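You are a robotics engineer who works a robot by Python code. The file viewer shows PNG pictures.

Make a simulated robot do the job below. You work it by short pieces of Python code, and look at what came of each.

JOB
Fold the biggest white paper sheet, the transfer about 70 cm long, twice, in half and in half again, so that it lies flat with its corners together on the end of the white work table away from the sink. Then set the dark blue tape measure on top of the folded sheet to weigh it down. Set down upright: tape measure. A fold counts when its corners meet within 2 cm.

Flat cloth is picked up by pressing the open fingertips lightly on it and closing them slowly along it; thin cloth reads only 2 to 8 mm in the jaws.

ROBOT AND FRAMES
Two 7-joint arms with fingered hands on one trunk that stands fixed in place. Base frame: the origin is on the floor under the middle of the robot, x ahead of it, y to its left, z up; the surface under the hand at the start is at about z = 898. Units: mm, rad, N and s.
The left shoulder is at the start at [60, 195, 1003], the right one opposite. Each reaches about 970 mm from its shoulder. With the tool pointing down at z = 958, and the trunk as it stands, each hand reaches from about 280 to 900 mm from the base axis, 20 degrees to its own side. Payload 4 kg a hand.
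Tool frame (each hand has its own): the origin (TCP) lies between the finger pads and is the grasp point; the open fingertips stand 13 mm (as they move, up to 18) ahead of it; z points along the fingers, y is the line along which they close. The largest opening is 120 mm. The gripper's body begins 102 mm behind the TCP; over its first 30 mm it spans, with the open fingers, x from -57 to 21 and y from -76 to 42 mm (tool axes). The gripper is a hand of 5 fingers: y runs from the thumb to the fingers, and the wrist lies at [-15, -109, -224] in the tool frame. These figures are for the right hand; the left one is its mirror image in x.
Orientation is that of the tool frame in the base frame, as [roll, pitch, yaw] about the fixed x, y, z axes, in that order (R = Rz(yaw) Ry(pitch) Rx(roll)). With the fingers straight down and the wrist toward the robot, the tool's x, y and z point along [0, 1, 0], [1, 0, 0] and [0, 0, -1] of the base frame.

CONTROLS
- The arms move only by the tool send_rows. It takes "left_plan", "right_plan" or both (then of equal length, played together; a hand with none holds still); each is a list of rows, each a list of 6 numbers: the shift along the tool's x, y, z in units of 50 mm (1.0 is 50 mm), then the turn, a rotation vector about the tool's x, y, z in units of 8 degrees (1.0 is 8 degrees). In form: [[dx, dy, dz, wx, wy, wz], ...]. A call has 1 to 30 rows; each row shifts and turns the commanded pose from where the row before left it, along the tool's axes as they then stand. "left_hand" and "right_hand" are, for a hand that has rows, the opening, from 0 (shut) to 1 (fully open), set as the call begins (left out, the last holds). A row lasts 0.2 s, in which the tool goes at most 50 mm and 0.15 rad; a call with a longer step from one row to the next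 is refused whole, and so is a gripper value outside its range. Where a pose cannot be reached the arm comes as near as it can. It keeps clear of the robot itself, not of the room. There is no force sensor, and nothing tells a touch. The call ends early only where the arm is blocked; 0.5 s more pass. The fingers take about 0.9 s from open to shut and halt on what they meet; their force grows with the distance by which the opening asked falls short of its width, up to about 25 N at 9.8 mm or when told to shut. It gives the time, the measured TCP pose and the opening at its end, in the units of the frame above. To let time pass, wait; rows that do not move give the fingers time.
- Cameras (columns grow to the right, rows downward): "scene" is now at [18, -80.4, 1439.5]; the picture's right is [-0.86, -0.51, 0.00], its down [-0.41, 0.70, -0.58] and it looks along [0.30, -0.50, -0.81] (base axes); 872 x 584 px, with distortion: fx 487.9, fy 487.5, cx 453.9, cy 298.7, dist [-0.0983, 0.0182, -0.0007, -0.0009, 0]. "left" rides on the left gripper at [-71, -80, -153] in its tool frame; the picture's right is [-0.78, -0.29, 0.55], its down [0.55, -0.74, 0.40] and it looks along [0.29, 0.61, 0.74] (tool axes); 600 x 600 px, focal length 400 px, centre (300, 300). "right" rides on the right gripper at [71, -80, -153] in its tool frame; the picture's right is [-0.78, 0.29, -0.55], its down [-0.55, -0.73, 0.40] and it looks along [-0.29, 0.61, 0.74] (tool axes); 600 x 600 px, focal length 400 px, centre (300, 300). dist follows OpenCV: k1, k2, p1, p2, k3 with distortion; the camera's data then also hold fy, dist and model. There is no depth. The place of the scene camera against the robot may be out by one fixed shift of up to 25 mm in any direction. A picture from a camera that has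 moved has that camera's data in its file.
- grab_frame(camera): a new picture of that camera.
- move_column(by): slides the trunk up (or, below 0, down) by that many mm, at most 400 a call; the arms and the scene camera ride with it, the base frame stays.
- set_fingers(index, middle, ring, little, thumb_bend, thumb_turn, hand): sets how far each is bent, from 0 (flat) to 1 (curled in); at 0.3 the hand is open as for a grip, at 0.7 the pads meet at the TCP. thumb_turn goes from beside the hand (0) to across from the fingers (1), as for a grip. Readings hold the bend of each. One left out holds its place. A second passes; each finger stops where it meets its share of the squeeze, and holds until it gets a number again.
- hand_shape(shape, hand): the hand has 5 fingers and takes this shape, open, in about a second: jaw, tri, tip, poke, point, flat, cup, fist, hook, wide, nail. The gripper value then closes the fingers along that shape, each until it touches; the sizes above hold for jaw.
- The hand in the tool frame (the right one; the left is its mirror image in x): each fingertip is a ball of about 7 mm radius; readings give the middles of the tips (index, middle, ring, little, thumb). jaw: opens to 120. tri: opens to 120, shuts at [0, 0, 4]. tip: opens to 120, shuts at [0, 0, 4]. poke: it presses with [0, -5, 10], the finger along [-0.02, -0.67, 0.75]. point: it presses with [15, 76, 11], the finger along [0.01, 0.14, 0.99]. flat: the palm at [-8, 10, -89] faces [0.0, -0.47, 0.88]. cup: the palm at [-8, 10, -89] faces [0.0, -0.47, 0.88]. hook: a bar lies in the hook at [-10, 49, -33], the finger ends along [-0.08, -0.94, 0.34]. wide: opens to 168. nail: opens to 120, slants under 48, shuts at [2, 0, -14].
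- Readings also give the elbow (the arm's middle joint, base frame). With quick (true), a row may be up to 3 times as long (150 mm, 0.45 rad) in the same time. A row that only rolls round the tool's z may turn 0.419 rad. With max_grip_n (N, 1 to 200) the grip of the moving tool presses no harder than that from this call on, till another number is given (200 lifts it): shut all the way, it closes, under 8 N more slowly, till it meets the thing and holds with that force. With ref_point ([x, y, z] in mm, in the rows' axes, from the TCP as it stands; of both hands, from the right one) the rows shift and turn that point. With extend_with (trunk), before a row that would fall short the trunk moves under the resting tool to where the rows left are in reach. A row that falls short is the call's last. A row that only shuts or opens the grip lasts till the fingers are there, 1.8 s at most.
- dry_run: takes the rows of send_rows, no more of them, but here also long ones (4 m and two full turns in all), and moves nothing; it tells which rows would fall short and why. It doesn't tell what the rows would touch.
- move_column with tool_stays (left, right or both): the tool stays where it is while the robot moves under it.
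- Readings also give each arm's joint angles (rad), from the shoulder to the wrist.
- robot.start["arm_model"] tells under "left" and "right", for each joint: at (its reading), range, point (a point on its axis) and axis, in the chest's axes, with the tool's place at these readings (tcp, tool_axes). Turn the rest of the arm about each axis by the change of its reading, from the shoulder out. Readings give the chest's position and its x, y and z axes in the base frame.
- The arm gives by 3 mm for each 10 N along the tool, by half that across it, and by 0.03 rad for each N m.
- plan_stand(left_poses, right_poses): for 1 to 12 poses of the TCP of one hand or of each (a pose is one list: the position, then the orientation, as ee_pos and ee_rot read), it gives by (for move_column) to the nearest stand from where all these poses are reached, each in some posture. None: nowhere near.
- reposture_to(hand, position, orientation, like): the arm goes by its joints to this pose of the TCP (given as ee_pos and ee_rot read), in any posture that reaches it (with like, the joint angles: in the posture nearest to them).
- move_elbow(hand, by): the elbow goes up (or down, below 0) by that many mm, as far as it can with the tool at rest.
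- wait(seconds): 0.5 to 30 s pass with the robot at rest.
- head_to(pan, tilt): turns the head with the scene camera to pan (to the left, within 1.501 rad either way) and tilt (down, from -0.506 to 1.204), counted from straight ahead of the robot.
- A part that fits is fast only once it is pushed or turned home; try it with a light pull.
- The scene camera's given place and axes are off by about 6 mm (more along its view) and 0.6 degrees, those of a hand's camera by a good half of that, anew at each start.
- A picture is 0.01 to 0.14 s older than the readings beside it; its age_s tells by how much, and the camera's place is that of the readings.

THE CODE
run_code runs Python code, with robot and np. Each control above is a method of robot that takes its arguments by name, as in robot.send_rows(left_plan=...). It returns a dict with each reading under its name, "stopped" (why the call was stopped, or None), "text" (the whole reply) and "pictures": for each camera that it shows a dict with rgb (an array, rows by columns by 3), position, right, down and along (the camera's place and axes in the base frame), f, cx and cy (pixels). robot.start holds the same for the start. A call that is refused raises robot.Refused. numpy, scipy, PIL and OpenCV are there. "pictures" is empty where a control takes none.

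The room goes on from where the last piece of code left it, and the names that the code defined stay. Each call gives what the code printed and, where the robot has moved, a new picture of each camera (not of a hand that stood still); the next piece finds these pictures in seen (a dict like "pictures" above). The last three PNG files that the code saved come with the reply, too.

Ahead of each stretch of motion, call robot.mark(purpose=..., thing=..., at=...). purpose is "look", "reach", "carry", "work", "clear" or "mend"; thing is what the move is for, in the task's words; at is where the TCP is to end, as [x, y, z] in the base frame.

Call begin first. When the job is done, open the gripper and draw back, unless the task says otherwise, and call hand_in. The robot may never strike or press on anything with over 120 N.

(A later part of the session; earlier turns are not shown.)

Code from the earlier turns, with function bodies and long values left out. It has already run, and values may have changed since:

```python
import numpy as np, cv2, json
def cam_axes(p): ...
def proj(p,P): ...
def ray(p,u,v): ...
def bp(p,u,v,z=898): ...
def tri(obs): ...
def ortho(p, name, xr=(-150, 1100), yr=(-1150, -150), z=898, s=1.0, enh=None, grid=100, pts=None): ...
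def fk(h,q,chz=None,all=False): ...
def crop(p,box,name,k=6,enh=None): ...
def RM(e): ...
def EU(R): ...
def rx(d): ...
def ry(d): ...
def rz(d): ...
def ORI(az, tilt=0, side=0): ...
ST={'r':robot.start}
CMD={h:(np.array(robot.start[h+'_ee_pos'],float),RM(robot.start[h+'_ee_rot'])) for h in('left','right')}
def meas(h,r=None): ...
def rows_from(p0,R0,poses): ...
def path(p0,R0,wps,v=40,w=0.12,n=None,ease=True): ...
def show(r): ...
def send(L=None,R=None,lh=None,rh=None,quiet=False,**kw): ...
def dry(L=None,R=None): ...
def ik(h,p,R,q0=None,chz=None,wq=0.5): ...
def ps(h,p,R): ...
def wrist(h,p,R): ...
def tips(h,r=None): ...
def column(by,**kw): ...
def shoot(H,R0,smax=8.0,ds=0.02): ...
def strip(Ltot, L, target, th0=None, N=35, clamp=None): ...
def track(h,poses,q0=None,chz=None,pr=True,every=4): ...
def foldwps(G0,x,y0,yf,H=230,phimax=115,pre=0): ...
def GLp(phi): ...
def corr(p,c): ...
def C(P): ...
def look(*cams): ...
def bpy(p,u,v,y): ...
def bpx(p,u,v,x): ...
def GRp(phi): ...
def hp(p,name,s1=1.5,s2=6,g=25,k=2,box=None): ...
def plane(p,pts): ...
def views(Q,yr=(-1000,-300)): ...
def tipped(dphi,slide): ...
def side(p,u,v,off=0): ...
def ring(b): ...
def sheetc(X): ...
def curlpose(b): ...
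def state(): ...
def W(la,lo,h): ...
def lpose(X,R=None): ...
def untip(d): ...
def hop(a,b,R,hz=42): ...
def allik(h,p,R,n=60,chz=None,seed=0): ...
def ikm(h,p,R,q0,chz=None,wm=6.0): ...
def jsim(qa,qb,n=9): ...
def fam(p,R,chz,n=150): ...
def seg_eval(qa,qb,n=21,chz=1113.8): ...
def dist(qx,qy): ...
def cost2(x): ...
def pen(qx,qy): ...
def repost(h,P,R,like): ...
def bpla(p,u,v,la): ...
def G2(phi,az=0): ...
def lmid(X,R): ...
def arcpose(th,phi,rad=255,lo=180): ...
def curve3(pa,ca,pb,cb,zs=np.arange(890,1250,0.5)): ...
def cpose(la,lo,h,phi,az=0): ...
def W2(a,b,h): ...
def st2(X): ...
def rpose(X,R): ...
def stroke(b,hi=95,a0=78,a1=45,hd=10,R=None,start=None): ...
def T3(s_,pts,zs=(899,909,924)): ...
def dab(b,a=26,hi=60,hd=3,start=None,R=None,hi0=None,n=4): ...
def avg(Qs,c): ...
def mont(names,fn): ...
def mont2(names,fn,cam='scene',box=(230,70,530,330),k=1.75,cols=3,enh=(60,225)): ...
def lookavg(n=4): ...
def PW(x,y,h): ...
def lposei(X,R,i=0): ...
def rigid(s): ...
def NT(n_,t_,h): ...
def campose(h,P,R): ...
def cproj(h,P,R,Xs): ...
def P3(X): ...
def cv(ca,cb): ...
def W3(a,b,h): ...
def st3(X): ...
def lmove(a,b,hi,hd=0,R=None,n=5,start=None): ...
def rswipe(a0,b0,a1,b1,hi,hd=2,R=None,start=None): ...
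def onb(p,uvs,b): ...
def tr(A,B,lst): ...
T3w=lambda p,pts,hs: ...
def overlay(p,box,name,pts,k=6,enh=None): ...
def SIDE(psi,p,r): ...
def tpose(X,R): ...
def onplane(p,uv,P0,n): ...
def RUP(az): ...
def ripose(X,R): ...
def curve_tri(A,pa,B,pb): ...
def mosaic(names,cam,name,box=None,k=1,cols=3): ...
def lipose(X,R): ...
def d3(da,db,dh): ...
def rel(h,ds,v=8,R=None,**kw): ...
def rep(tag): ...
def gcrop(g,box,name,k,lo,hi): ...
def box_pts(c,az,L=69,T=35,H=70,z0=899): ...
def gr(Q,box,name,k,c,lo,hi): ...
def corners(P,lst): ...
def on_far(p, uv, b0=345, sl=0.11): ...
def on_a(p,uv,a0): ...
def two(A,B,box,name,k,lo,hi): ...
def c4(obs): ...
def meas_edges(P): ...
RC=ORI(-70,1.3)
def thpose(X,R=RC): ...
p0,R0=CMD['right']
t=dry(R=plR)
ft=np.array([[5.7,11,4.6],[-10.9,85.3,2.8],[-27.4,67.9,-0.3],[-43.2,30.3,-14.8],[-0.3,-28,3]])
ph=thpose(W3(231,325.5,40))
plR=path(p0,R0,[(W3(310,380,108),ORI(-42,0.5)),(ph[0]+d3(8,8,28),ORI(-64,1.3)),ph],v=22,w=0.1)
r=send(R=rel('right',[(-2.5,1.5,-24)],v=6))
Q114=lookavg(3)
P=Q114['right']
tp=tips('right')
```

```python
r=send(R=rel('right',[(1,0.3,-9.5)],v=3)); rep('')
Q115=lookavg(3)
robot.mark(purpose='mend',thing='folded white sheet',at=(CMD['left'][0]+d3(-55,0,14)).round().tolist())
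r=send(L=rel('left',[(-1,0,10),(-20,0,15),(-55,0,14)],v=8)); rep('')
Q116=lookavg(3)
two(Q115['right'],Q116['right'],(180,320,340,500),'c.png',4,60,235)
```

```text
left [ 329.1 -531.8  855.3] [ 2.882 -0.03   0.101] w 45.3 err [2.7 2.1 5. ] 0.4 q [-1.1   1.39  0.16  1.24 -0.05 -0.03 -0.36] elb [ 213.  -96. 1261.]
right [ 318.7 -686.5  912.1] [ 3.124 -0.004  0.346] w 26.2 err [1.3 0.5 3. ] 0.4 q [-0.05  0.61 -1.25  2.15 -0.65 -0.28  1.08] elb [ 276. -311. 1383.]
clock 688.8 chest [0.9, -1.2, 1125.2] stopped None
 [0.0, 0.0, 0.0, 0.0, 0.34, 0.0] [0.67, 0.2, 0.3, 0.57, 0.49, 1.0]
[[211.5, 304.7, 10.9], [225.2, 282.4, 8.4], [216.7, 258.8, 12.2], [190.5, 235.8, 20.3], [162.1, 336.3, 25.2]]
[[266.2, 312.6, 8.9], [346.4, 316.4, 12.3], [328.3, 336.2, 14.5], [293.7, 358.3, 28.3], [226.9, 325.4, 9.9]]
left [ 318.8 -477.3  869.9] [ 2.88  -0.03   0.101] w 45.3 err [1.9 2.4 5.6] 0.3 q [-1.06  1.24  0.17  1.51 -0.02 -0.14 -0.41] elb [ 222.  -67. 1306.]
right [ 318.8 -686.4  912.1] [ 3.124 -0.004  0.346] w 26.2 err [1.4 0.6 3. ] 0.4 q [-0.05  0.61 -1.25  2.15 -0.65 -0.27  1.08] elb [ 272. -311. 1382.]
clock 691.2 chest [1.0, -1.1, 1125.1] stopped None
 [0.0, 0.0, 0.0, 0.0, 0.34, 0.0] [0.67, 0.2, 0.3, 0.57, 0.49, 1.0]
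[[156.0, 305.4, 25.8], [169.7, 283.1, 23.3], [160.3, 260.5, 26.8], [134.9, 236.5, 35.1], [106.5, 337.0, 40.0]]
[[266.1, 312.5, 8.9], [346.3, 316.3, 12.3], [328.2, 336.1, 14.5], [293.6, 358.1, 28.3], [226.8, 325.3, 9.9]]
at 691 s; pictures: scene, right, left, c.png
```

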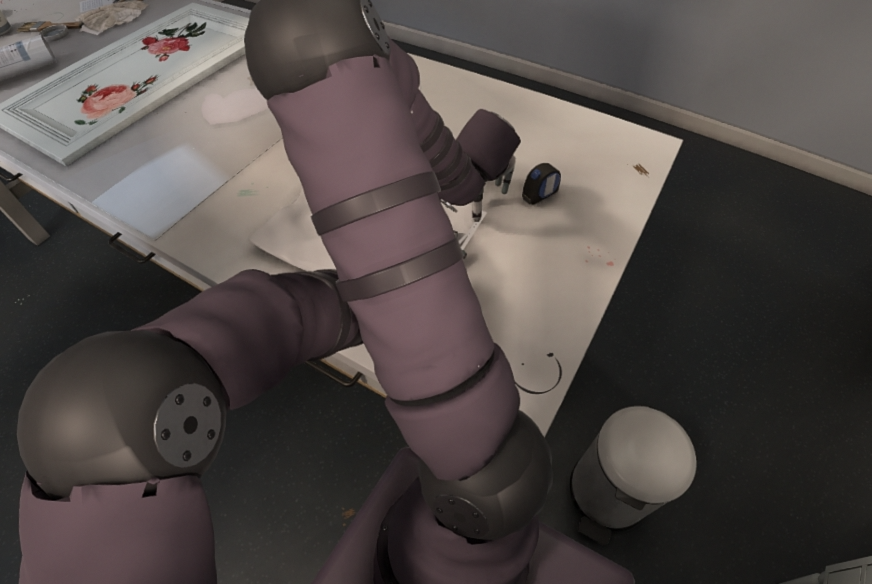

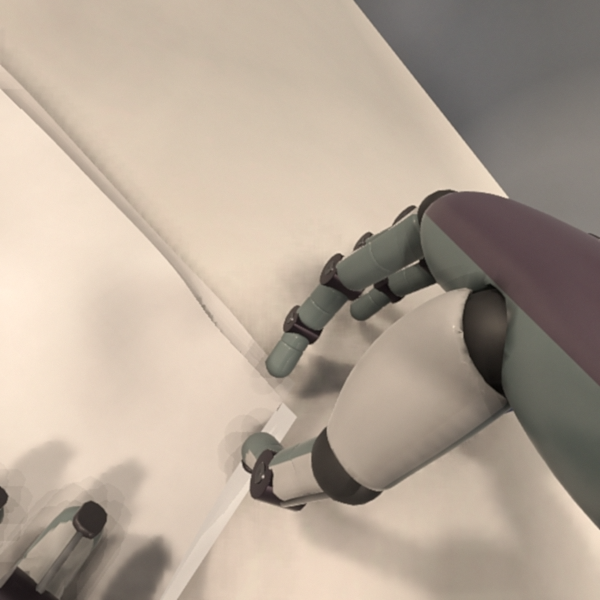

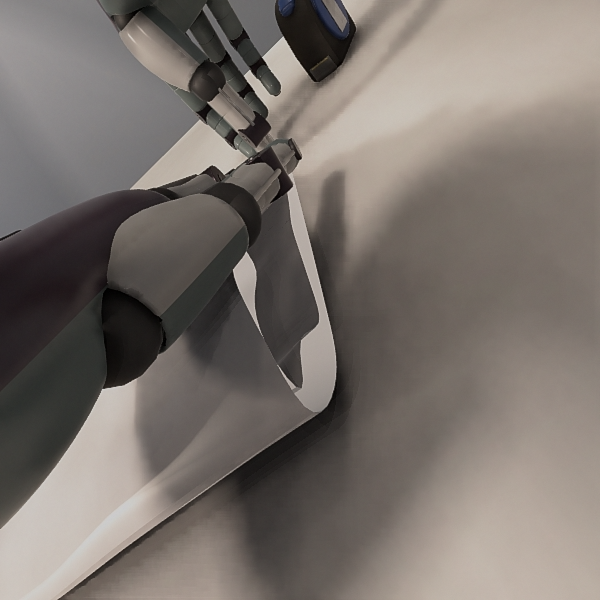

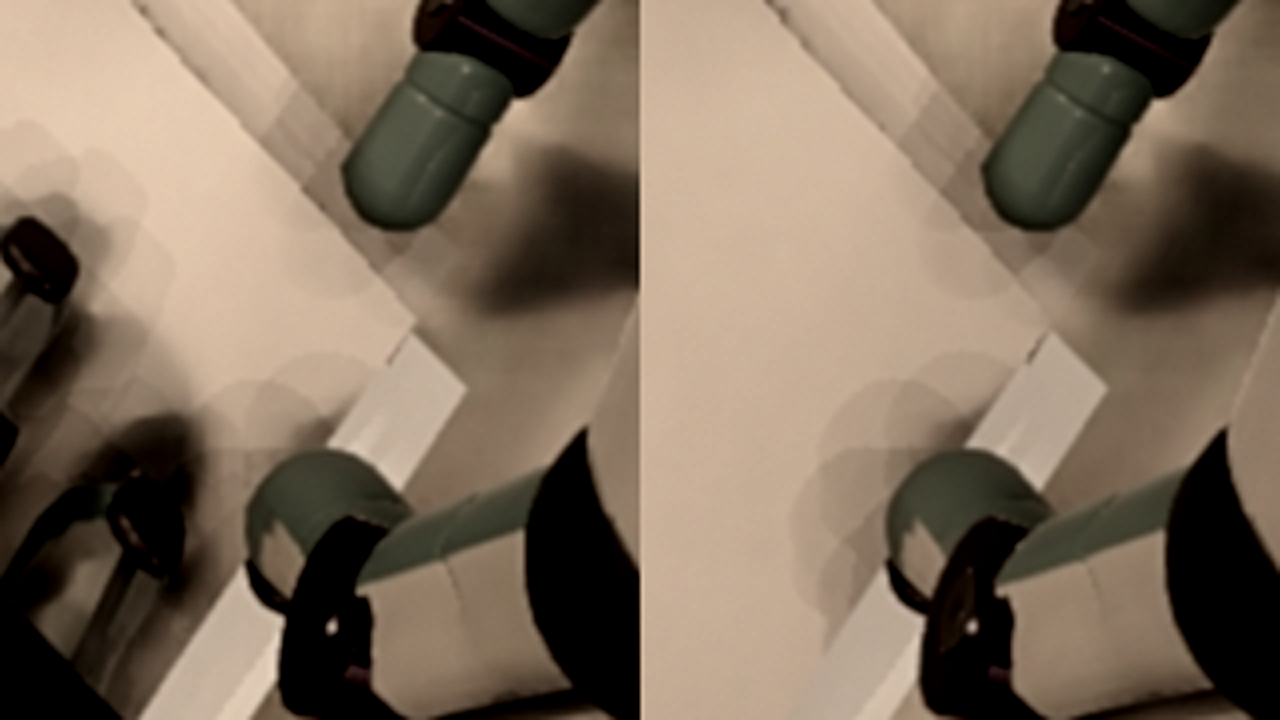

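```python
robot.mark(purpose='mend',thing='folded white sheet',at=CMD['right'][0].round().tolist())
ft=np.array(ST['r']['right_fingertips'])
p0,R0=CMD['right']; Xt=p0+R0@ft[4]
R1=ORI(-70,-0.7)
r=send(R=path(p0,R0,[(Xt-R1@ft[4],R1)],n=2),quiet=True); rep('')
r=robot.set_fingers(hand='right',index=0.705); ST['r']=r; rep(''); print(r['right_fingertips'])
Q117=lookavg(3)
two(Q116['right'],Q117['right'],(180,320,340,500),'c.png',4,100,235)
```

```text
[0.0, 0.0, 0.0, 0.0, 0.34, 0.0] [0.68, 0.2, 0.3, 0.57, 0.49, 1.0]
[[156.2, 305.6, 25.4], [169.9, 283.3, 22.9], [160.5, 260.7, 26.5], [135.1, 236.7, 34.8], [106.7, 337.2, 39.7]]
[[268.1, 312.6, 6.4], [347.7, 315.6, 7.4], [329.7, 335.5, 10.3], [295.6, 357.5, 25.3], [228.3, 324.9, 8.6]]
 [0.0, 0.0, 0.0, 0.0, 0.34, 0.0] [0.69, 0.2, 0.3, 0.57, 0.49, 1.0]
[[156.2, 305.6, 25.5], [169.9, 283.3, 23.0], [160.5, 260.7, 26.6], [135.1, 236.7, 34.9], [106.7, 337.2, 39.8]]
[[267.0, 313.1, 8.0], [349.2, 315.7, 9.3], [331.1, 335.5, 12.1], [297.0, 357.5, 27.0], [228.6, 325.4, 8.6]]
[[5.7, 8.6, 4.4], [-11.0, 89.1, 2.3], [-27.4, 67.9, -0.3], [-43.2, 30.3, -14.8], [0.1, -31.4, 4.2]]
at 693 s; pictures: scene, c.png
```

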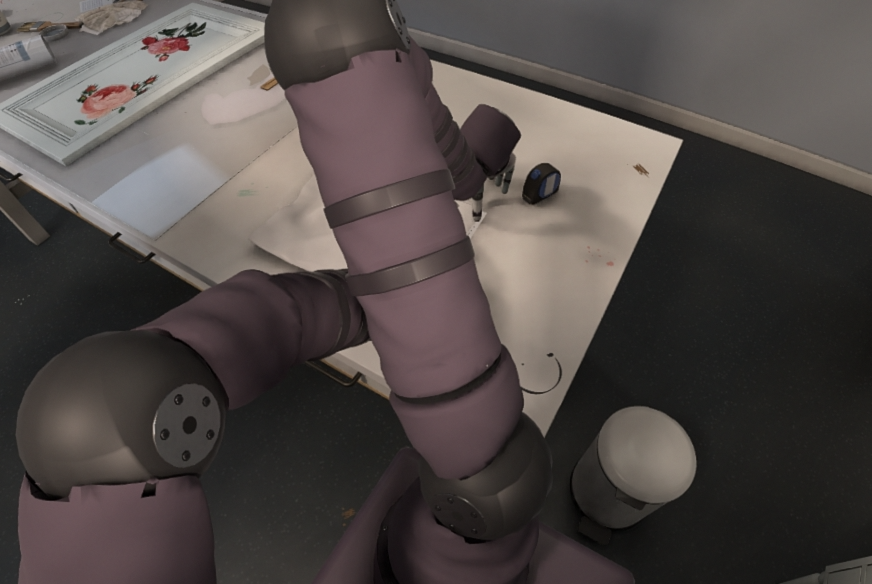

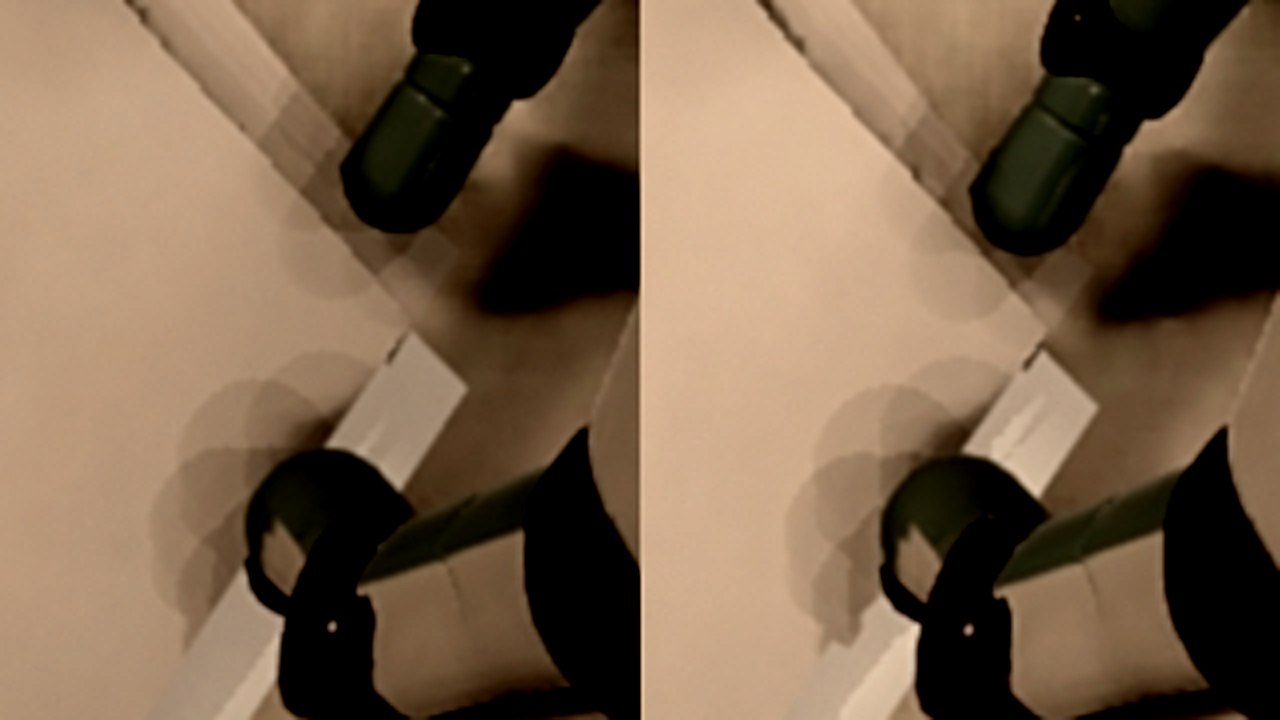

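```python
r=robot.set_fingers(hand='right',index=0.75); ST['r']=r; rep(''); print(r['right_fingertips'])
Q118=lookavg(4)
two(Q117['right'],Q118['right'],(180,320,340,500),'c.png',4,100,235)
crop(Q118['right'],(250,360,315,430),'c2.png',k=13,enh=(130,215))
```

```text
[0.0, 0.0, 0.0, 0.0, 0.34, 0.0] [0.73, 0.2, 0.3, 0.57, 0.49, 1.0]
[[156.1, 305.6, 25.4], [169.8, 283.3, 22.9], [160.4, 260.7, 26.5], [135.0, 236.7, 34.8], [106.6, 337.2, 39.7]]
[[255.5, 316.5, 14.8], [348.0, 316.7, 8.9], [330.0, 336.5, 11.8], [295.8, 358.4, 27.0], [227.7, 326.4, 9.6]]
[[5.0, -2.1, -2.1], [-11.0, 89.1, 2.3], [-27.4, 67.9, -0.3], [-43.2, 30.3, -14.8], [0.0, -31.1, 3.6]]
at 694 s; pictures: scene, right, c.png, c2.png
```

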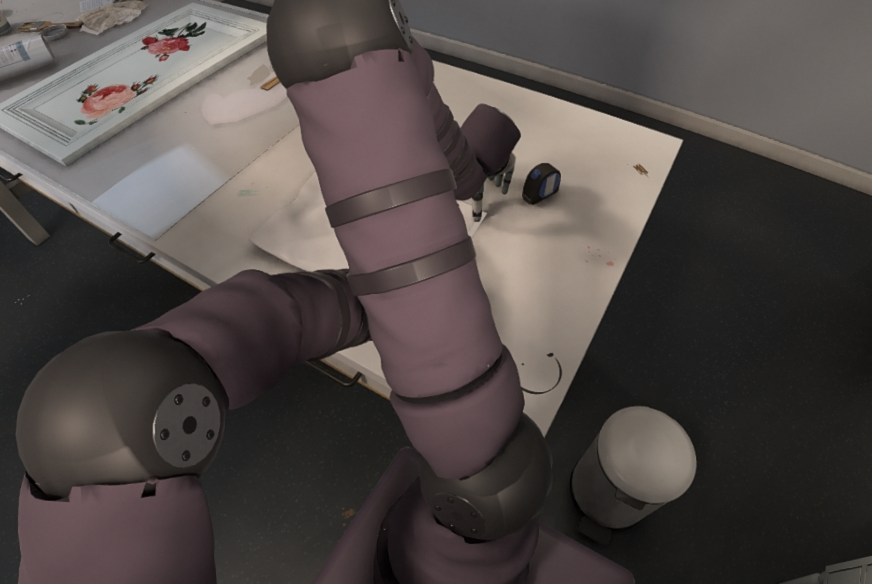

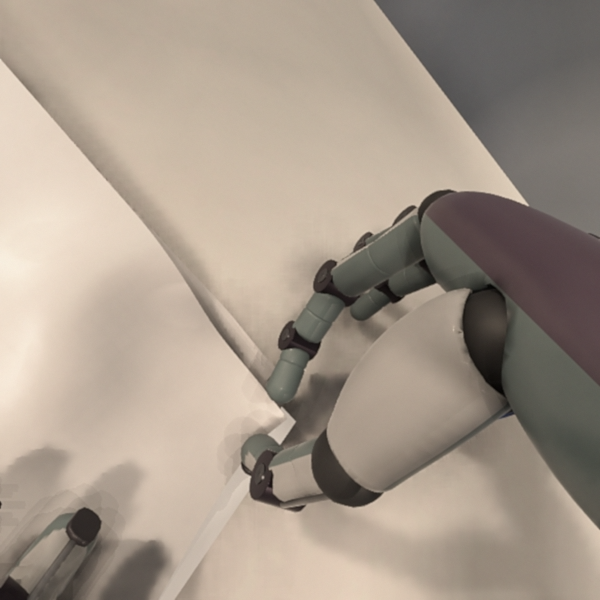

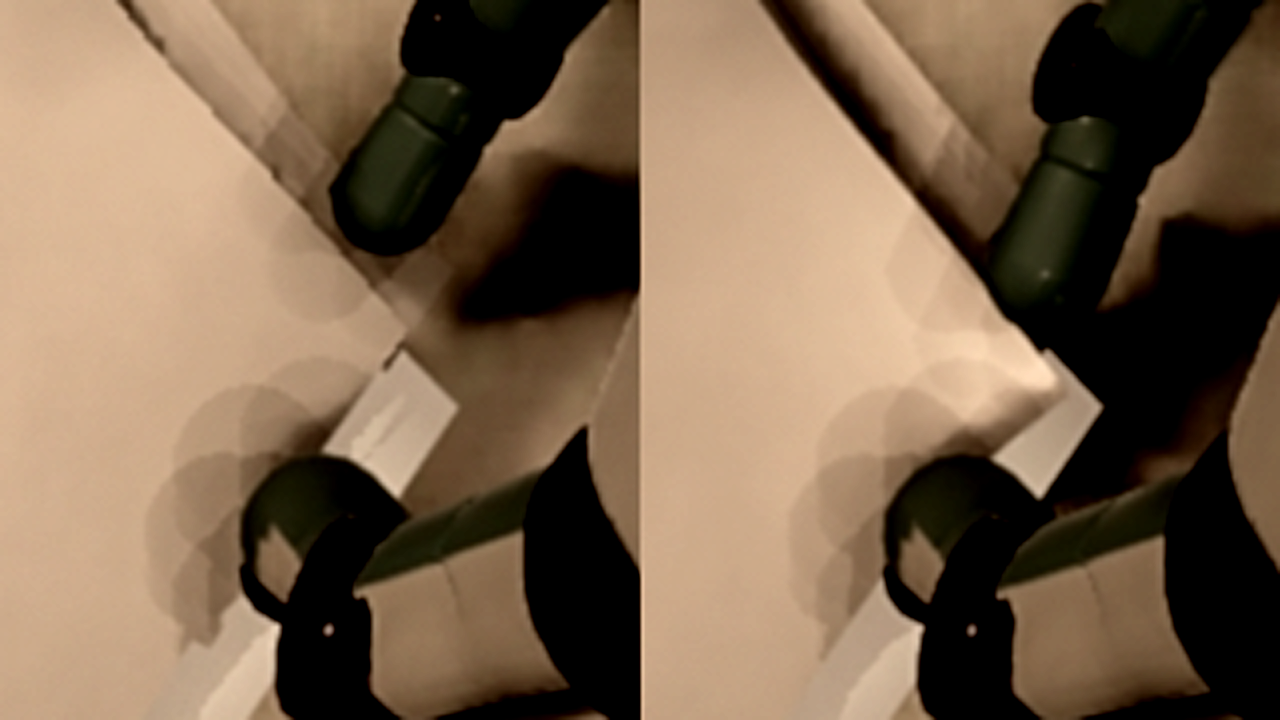

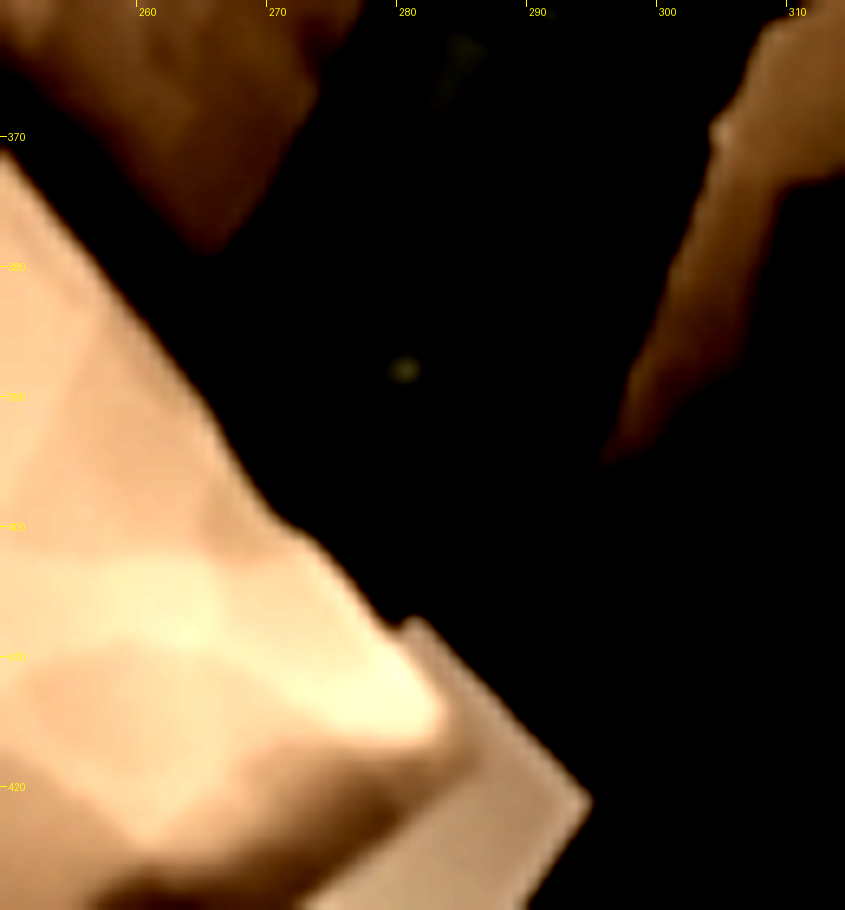

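```python
robot.mark(purpose='mend',thing='folded white sheet',at=(CMD['left'][0]+d3(6,0,-16)).round().tolist())
r=robot.set_fingers(hand='right',index=0.66); ST['r']=r; rep('')
r=send(L=rel('left',[(4,0,-8),(6,0,-17)],v=4),quiet=True); rep('')
p0,R0=CMD['right']
ft=np.array(ST['r']['right_fingertips'])
R1=ORI(-70,0.3); Xt=p0+R0@ft[4]+d3(0,0,11)
r=send(R=path(p0,R0,[(Xt-R1@ft[4],R1)],v=4),quiet=True); rep('')
r=robot.set_fingers(hand='right',index=0.615); ST['r']=r; rep(''); print(r['right_fingertips'])
Q119=lookavg(4); P=Q119['right']
tp=tips('right')
overlay(P,(170,310,340,520),'c.png',[('i',np.r_[tp[0][:2],902]),('t',np.r_[tp[4][:2],903]),('I',tp[0]),('T',tp[4])],k=5,enh=(90,235))
```

```text
[0.0, 0.0, 0.0, 0.0, 0.34, 0.0] [0.67, 0.2, 0.3, 0.57, 0.49, 1.0]
[[156.1, 305.6, 25.5], [169.8, 283.3, 23.0], [160.4, 260.7, 26.6], [135.0, 236.7, 34.9], [106.6, 337.2, 39.8]]
[[268.9, 313.0, 8.1], [347.4, 317.0, 8.7], [329.4, 336.8, 11.7], [295.3, 358.7, 26.9], [228.4, 326.4, 10.2]]
 [0.0, 0.0, 0.0, 0.0, 0.34, 0.0] [0.67, 0.2, 0.3, 0.57, 0.49, 1.0]
[[162.2, 304.7, 8.8], [176.3, 282.9, 7.9], [166.5, 259.8, 9.8], [141.1, 235.8, 18.0], [112.6, 336.2, 22.8]]
[[268.9, 313.0, 8.1], [347.4, 317.0, 8.8], [329.4, 336.8, 11.8], [295.3, 358.7, 26.9], [228.4, 326.4, 10.1]]
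 [0.0, 0.0, 0.0, 0.0, 0.34, 0.0] [0.67, 0.2, 0.3, 0.57, 0.49, 1.0]
[[162.1, 304.6, 8.4], [176.1, 282.4, 7.5], [166.4, 259.7, 9.4], [141.0, 235.7, 17.6], [112.5, 336.1, 22.4]]
[[268.7, 311.1, 16.6], [347.2, 314.8, 18.7], [329.2, 334.7, 21.3], [294.9, 356.8, 35.7], [228.2, 324.6, 17.9]]
 [0.0, 0.0, 0.0, 0.0, 0.34, 0.0] [0.61, 0.2, 0.3, 0.57, 0.49, 1.0]
[[162.1, 304.6, 8.4], [176.1, 282.4, 7.5], [166.4, 259.7, 9.4], [141.0, 235.7, 17.6], [112.5, 336.1, 22.4]]
[[275.5, 310.1, 17.0], [347.2, 314.5, 18.7], [329.2, 334.4, 21.2], [294.9, 356.5, 35.6], [227.9, 323.7, 16.7]]
[[5.8, 19.2, 3.9], [-11.0, 89.1, 2.3], [-27.4, 67.9, -0.3], [-43.2, 30.3, -14.8], [0.7, -30.0, 4.2]]
at 699 s; pictures: scene, right, left, c.png
```

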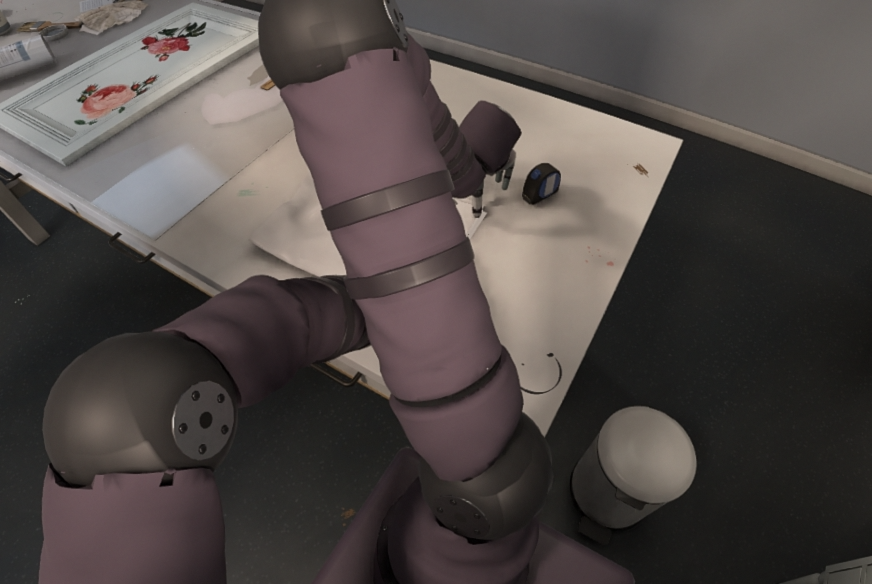

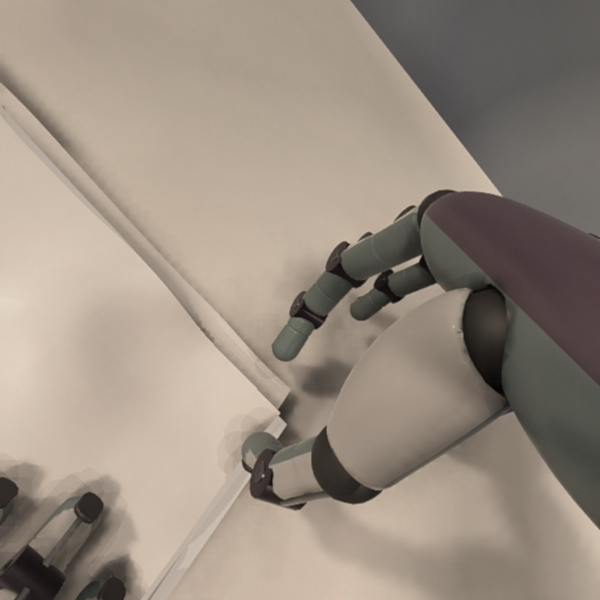

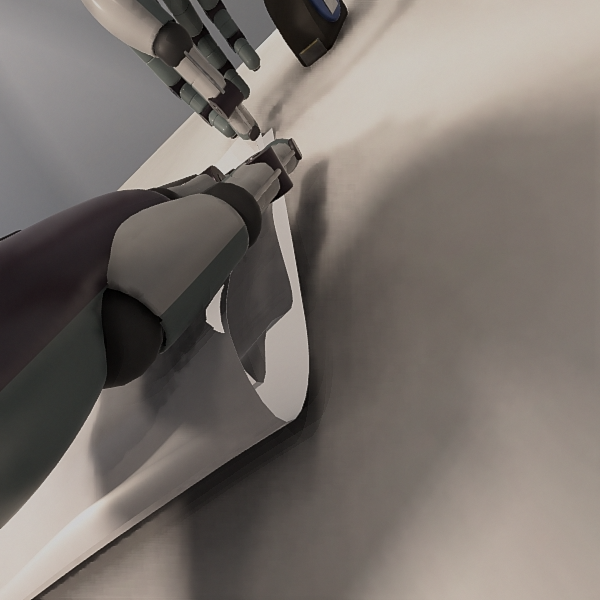

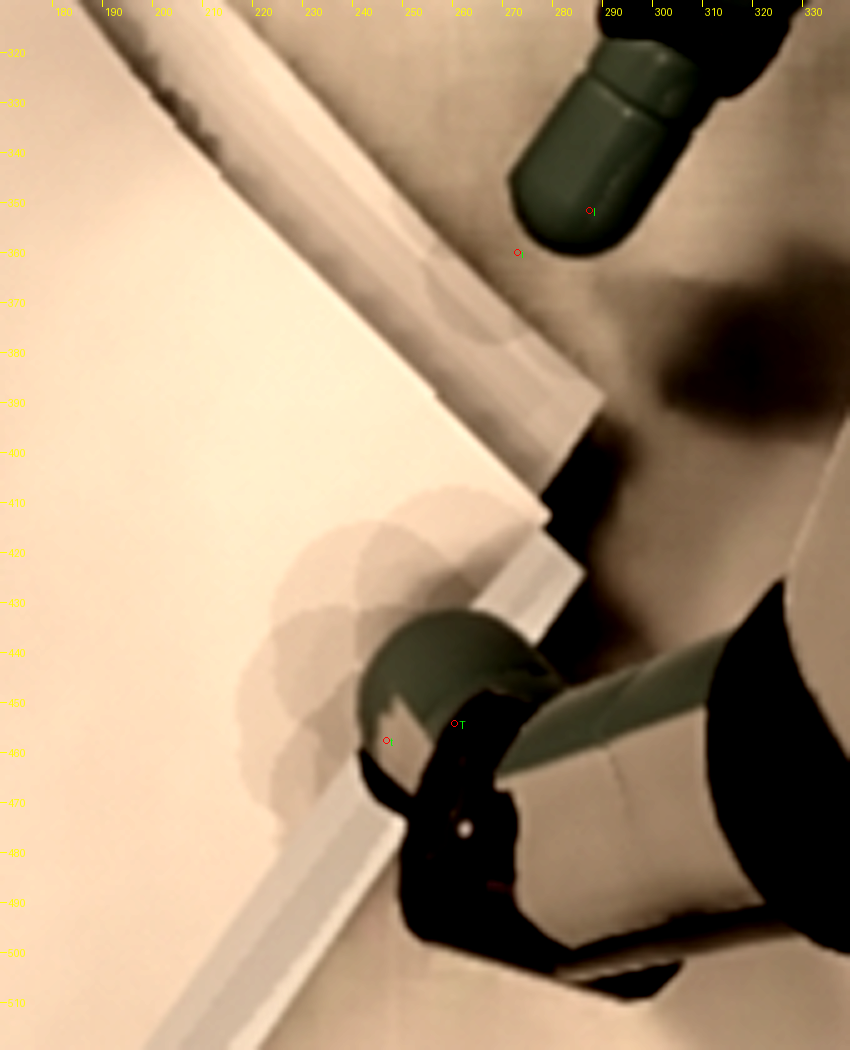

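```python
Q119=lookavg(8); P=Q119['right']
crop(P,(130,400,300,600),'c.png',k=6,enh=(150,215))
corners(P,[('B1',(286.5,424),0),('T1',(290.5,389),4),('B2',(279.5,412.5),8)])
```

```text
{'B1': [254.5, 334.5, 0.0], 'T1': [268.7, 325.8, 4.0], 'B2': [252.6, 325.3, 8.0]}
{'B1-T1': 17.1, 'B1-B2': 12.3, 'T1-B2': 16.6}
at 699 s; pictures: c.png
```

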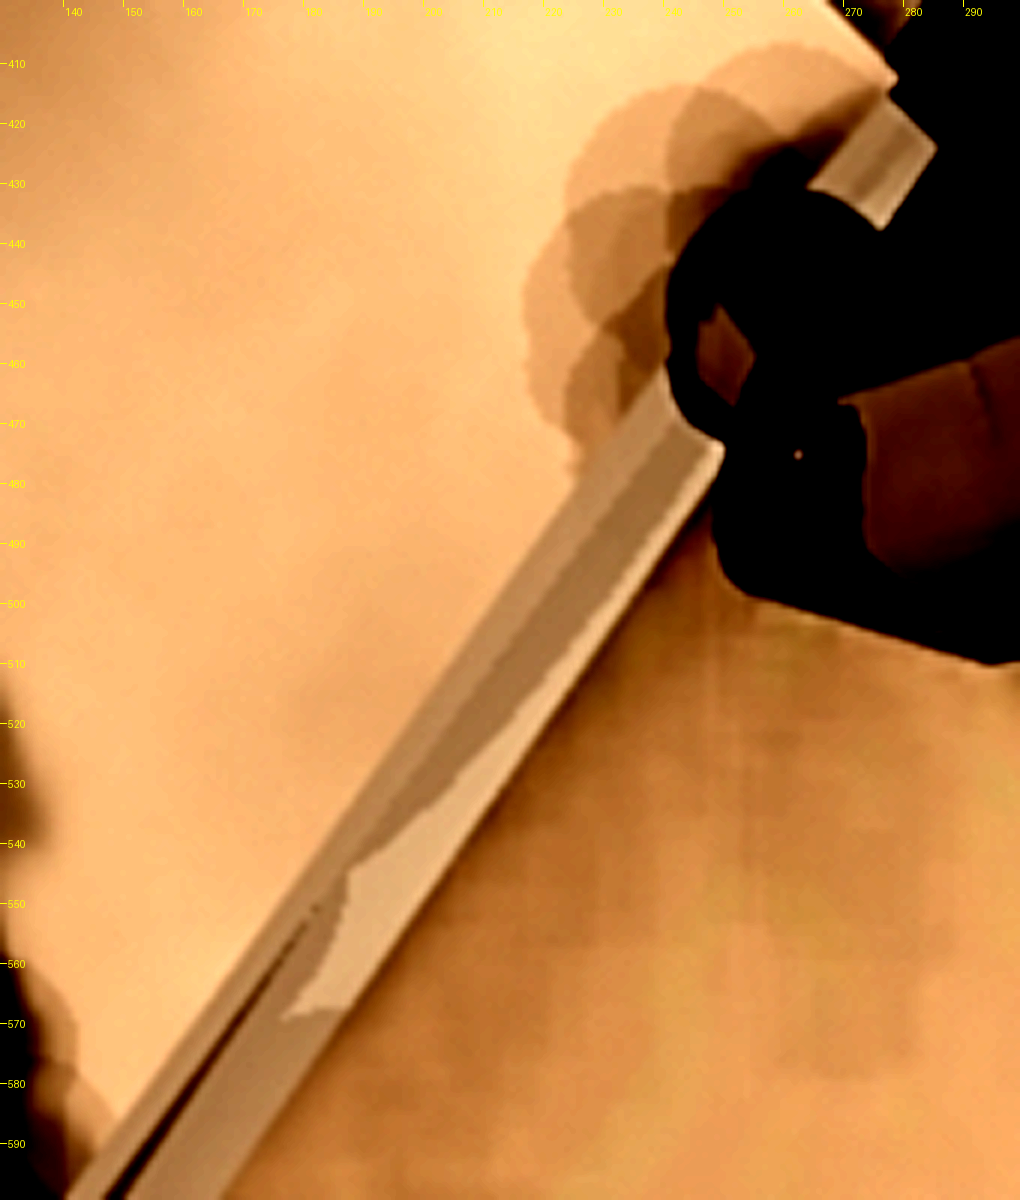

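```python
T3w(P,[('B2a',(239,462)),('B2b',(200,516)),('B2c',(141,598))],[6,10])
T3w(P,[('T2a',(243,469)),('T2b',(203,521)),('T2c',(147,598))],[4,8])
T3w(P,[('T1a',(278,408)),('T1c',(150.5,598)),('T1b',(181,553))],[2,4])
T3w(P,[('B1a',(250,476)),('B1b',(215,528)),('B1c',(167,598))],[0])
T3w(P,[('T1open',(268,371)),('T1open2',(245,347)),('B2open',(257,389)),('B2open2',(230,361))],[3,7])
print('thumb true px (261,451) ->',st3(bp(P,261,451,z=tips('right')[4][2])), 'index (285,346.5) ->',st3(bp(P,285,346.5,z=tips('right')[0][2])))
```

```text
B2a [[224.0, 321.0, 6.0], [222.0, 320.0, 10.0]]
B2b [[199.0, 318.0, 6.0], [198.0, 317.0, 10.0]]
B2c [[169.0, 315.0, 6.0], [169.0, 314.0, 10.0]]
T2a [[223.0, 325.0, 4.0], [222.0, 323.0, 8.0]]
T2b [[198.0, 321.0, 4.0], [197.0, 320.0, 8.0]]
T2c [[170.0, 318.0, 4.0], [170.0, 316.0, 8.0]]
T1a [[257.0, 326.0, 2.0], [256.0, 325.0, 4.0]]
T1c [[170.0, 319.0, 2.0], [170.0, 319.0, 4.0]]
T1b [[186.0, 321.0, 2.0], [186.0, 320.0, 4.0]]
B1a [[224.0, 331.0, 0.0]]
B1b [[200.0, 328.0, 0.0]]
B1c [[173.0, 325.0, 0.0]]
T1open [[269.0, 311.0, 3.0], [266.0, 310.0, 7.0]]
T1open2 [[270.0, 294.0, 3.0], [268.0, 294.0, 7.0]]
B2open [[257.0, 311.0, 3.0], [255.0, 310.0, 7.0]]
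B2open2 [[259.0, 292.0, 3.0], [257.0, 292.0, 7.0]]
thumb true px (261,451) -> [229.1 323.2  16.7] index (285,346.5) -> [276.8 307.8  17. ]
at 699 s; pictures: none, as the robot has not moved
```

```python
robot.mark(purpose='mend',thing='folded white sheet',at=(CMD['right'][0]+d3(-7.8,6.6,-11)).round().tolist())
r=send(R=rel('right',[(-7.3,6.2,-2),(-7.8,6.6,-11)],v=3)); rep('')
Q120=lookavg(3); P=Q120['right']
tp=tips('right')
overlay(P,(170,310,340,520),'c.png',[('i',np.r_[tp[0][:2],901]),('t',np.r_[tp[4][:2],900])],k=5,enh=(90,235))
```

```text
left [ 320.7 -483.3  852.1] [ 2.876 -0.03   0.101] w 45.3 err [2.8 2.3 4.8] 0.4 q [-1.06  1.28  0.18  1.48 -0.04 -0.16 -0.41] elb [ 223.  -71. 1292.]
right [ 310.5 -681.3  911.2] [ 3.14e+00 -3.00e-03  3.49e-01] w 35.0 err [ 1.  -0.8  2.6] 0.3 q [-0.06  0.59 -1.25  2.17 -0.65 -0.27  1.06] elb [ 264. -315. 1387.]
clock 701.0 chest [0.9, -2.8, 1125.1] stopped None
 [0.0, 0.0, 0.0, 0.0, 0.34, 0.0] [0.61, 0.2, 0.3, 0.57, 0.49, 1.0]
[[162.0, 304.5, 8.4], [176.0, 282.4, 7.5], [166.3, 259.6, 9.4], [140.9, 235.6, 17.6], [112.4, 336.1, 22.4]]
[[268.1, 318.9, 8.3], [339.8, 323.3, 10.0], [321.8, 343.1, 12.5], [287.5, 365.3, 26.9], [220.3, 333.2, 9.1]]
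at 701 s; pictures: scene, right, c.png
```

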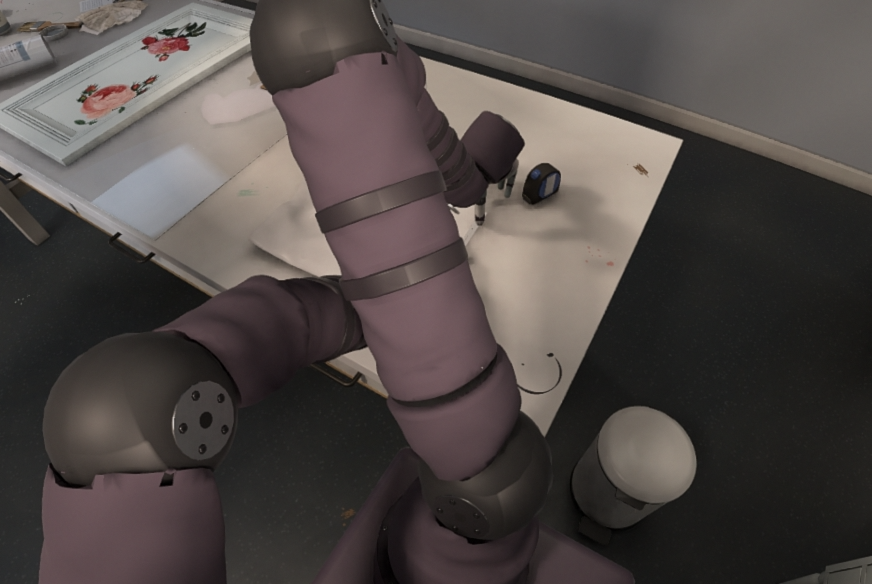

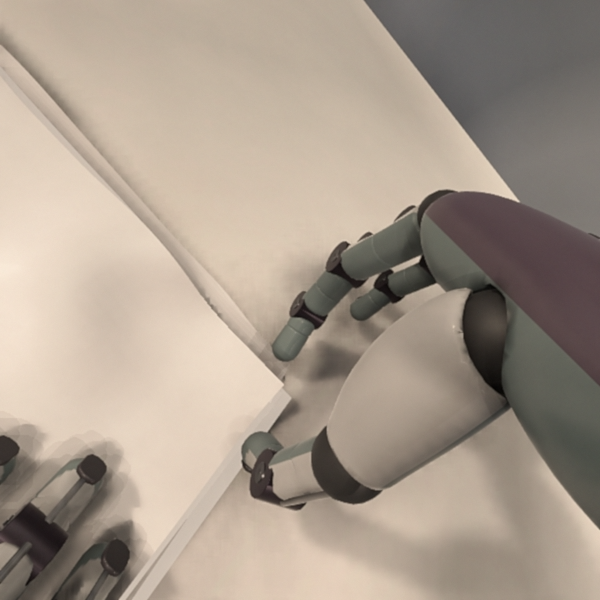

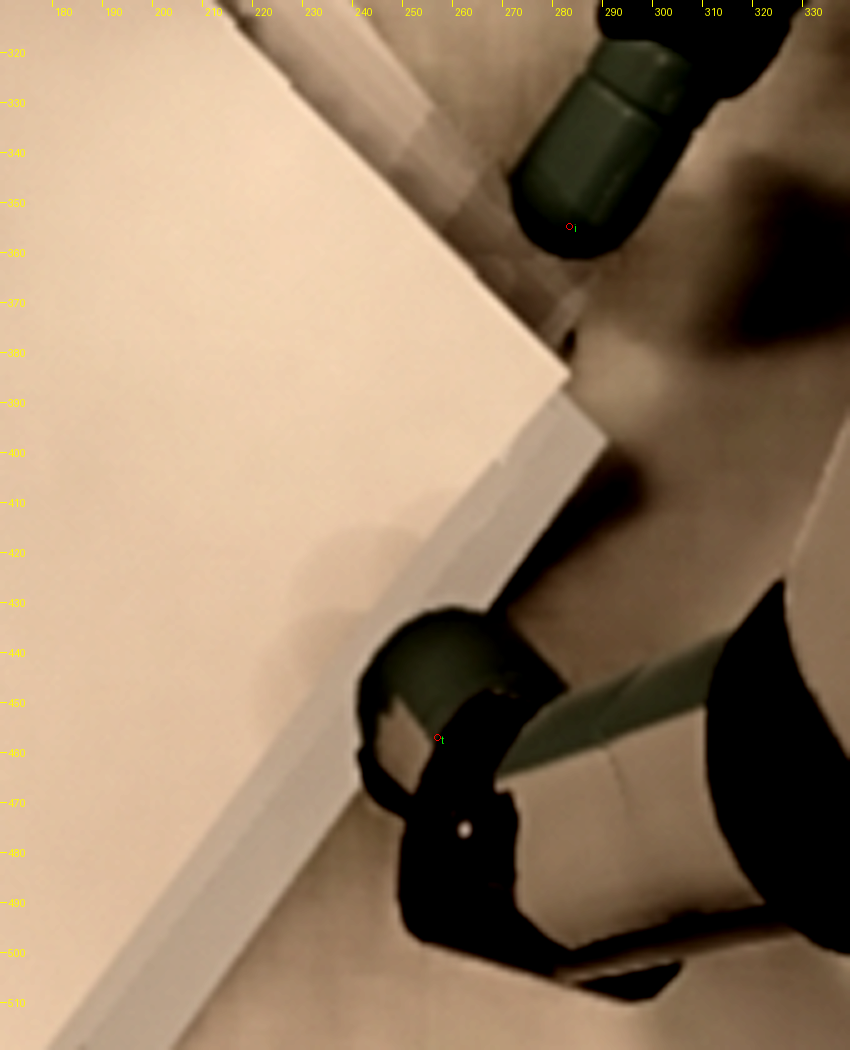

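```python
r=send(L=rel('left',[(1,0,7)],v=3),quiet=True); rep('')
Q121=lookavg(3)
r=robot.set_fingers(hand='right',index=0.69); ST['r']=r; rep(''); print(r['right_fingertips'])
Q122=lookavg(4)
two(Q121['right'],Q122['right'],(200,300,330,480),'c.png',5,110,235)
```

```text
[0.0, 0.0, 0.0, 0.0, 0.34, 0.0] [0.61, 0.2, 0.3, 0.57, 0.49, 1.0]
[[162.6, 305.5, 13.9], [175.9, 284.0, 11.9], [166.9, 260.7, 15.0], [141.5, 236.7, 23.4], [113.1, 337.2, 28.2]]
[[268.2, 318.9, 8.2], [339.9, 323.3, 9.7], [321.9, 343.1, 12.3], [287.6, 365.3, 26.8], [220.4, 333.2, 9.0]]
 [0.0, 0.0, 0.0, 0.0, 0.34, 0.0] [0.7, 0.2, 0.3, 0.57, 0.49, 1.0]
[[162.9, 304.6, 13.8], [176.2, 283.0, 11.8], [167.3, 259.7, 14.9], [141.9, 235.7, 23.3], [113.5, 336.2, 28.1]]
[[255.7, 320.9, 7.6], [340.2, 323.4, 10.2], [322.2, 343.2, 12.7], [287.8, 365.3, 27.0], [222.2, 333.4, 8.5]]
[[6.1, 6.3, 4.6], [-11.0, 89.1, 2.3], [-27.4, 67.9, -0.3], [-43.2, 30.3, -14.8], [-0.4, -28.9, 3.6]]
at 703 s; pictures: scene, right, left, c.png
```

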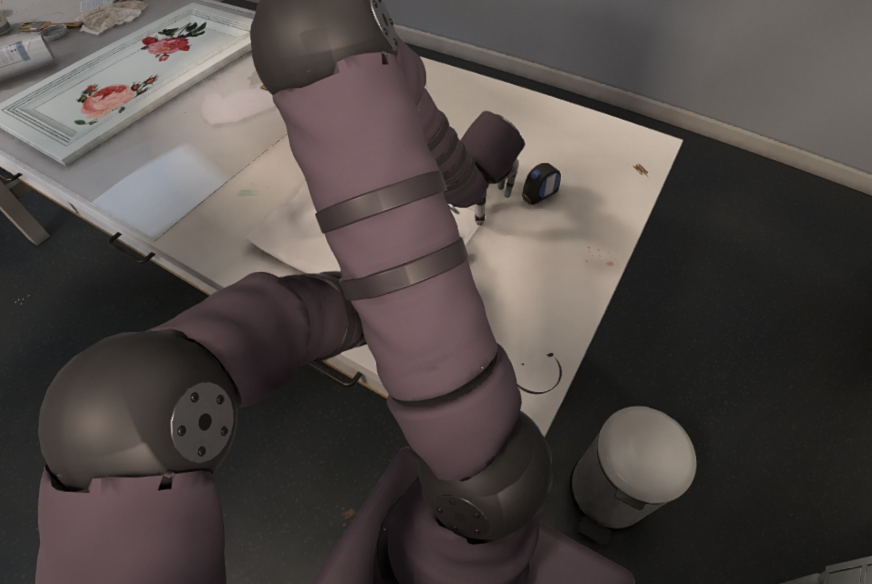

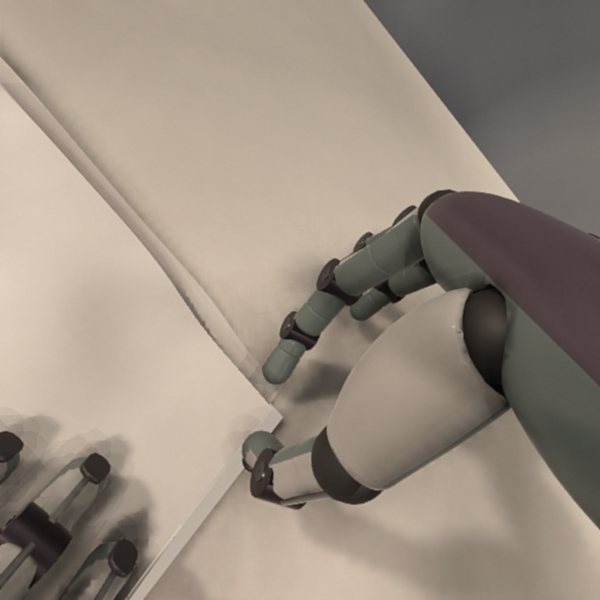

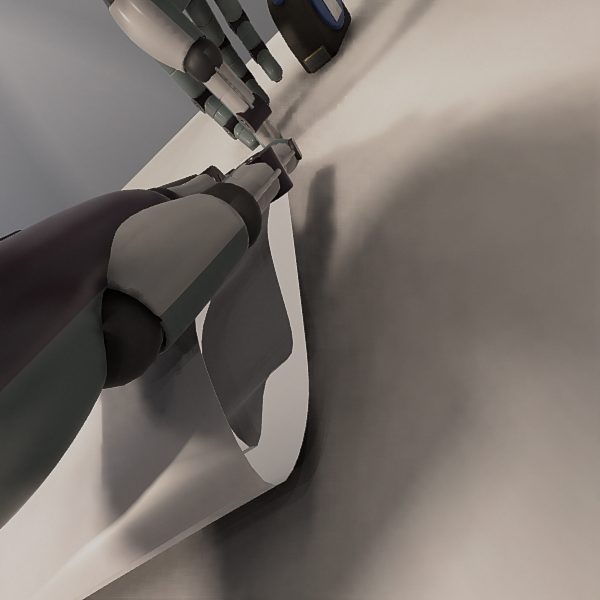

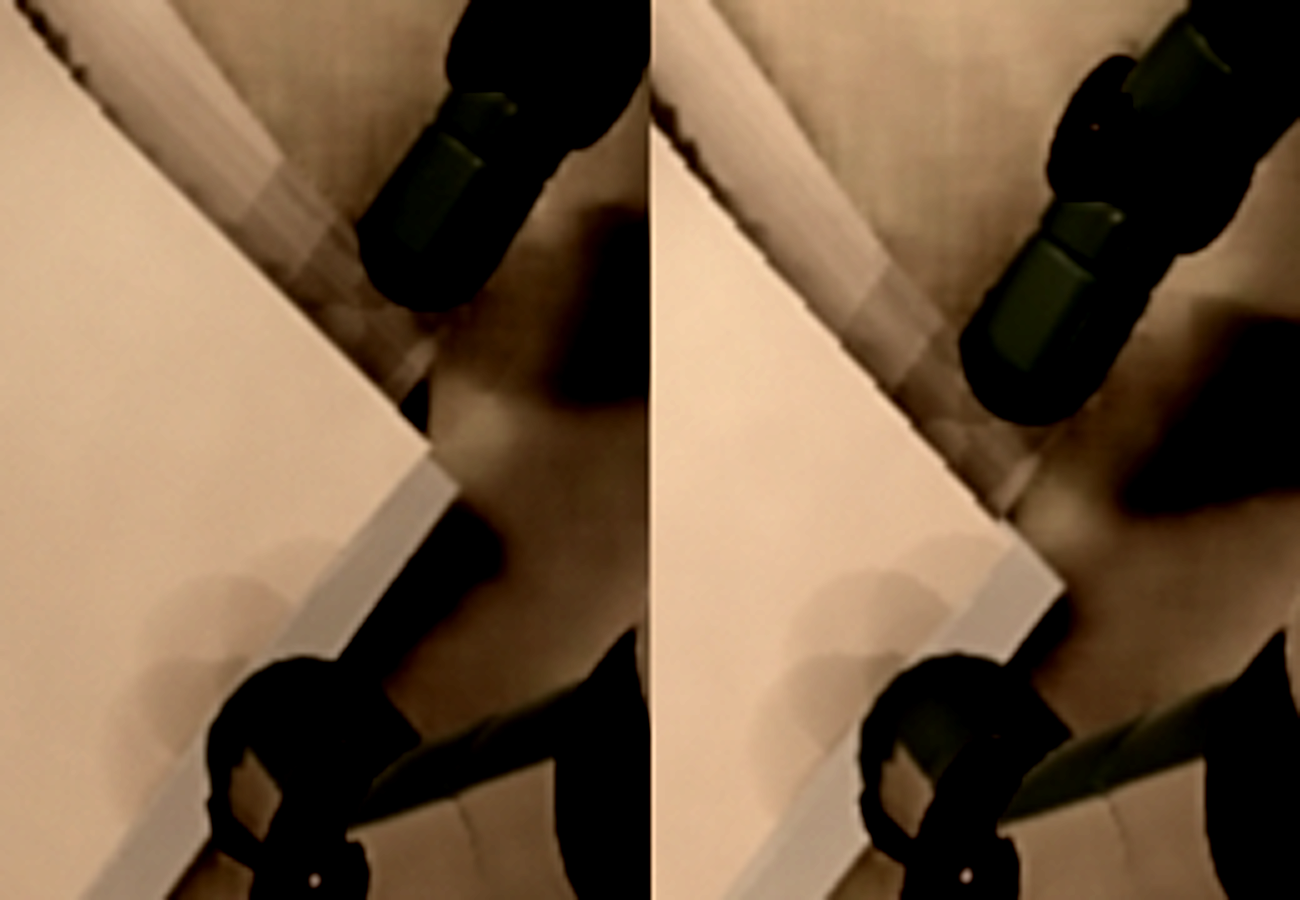

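```python
robot.mark(purpose='mend',thing='folded white sheet',at=CMD['right'][0].round().tolist())
ft=np.array(ST['r']['right_fingertips'])
p0,R0=CMD['right']; Xi=p0+R0@ft[0]+[0,0,-0.3]
R1=ORI(-72,2.6)
r=send(R=path(p0,R0,[(Xi-R1@ft[0],R1)],n=3),quiet=True); rep('')
Q123=lookavg(3)
tp=tips('right')
overlay(Q123['right'],(200,320,330,500),'c.png',[('i',np.r_[tp[0][:2],901]),('t',np.r_[tp[4][:2],900])],k=6,enh=(90,235))
```

```text
[0.0, 0.0, 0.0, 0.0, 0.34, 0.0] [0.69, 0.2, 0.3, 0.57, 0.5, 1.0]
[[162.9, 304.7, 13.7], [176.2, 283.1, 11.7], [167.2, 259.8, 14.8], [141.9, 235.8, 23.2], [113.4, 336.3, 28.0]]
[[256.6, 321.4, 6.8], [339.7, 326.8, 13.5], [320.9, 346.0, 15.1], [285.2, 367.0, 27.8], [221.6, 332.2, 8.7]]
at 705 s; pictures: scene, c.png
```

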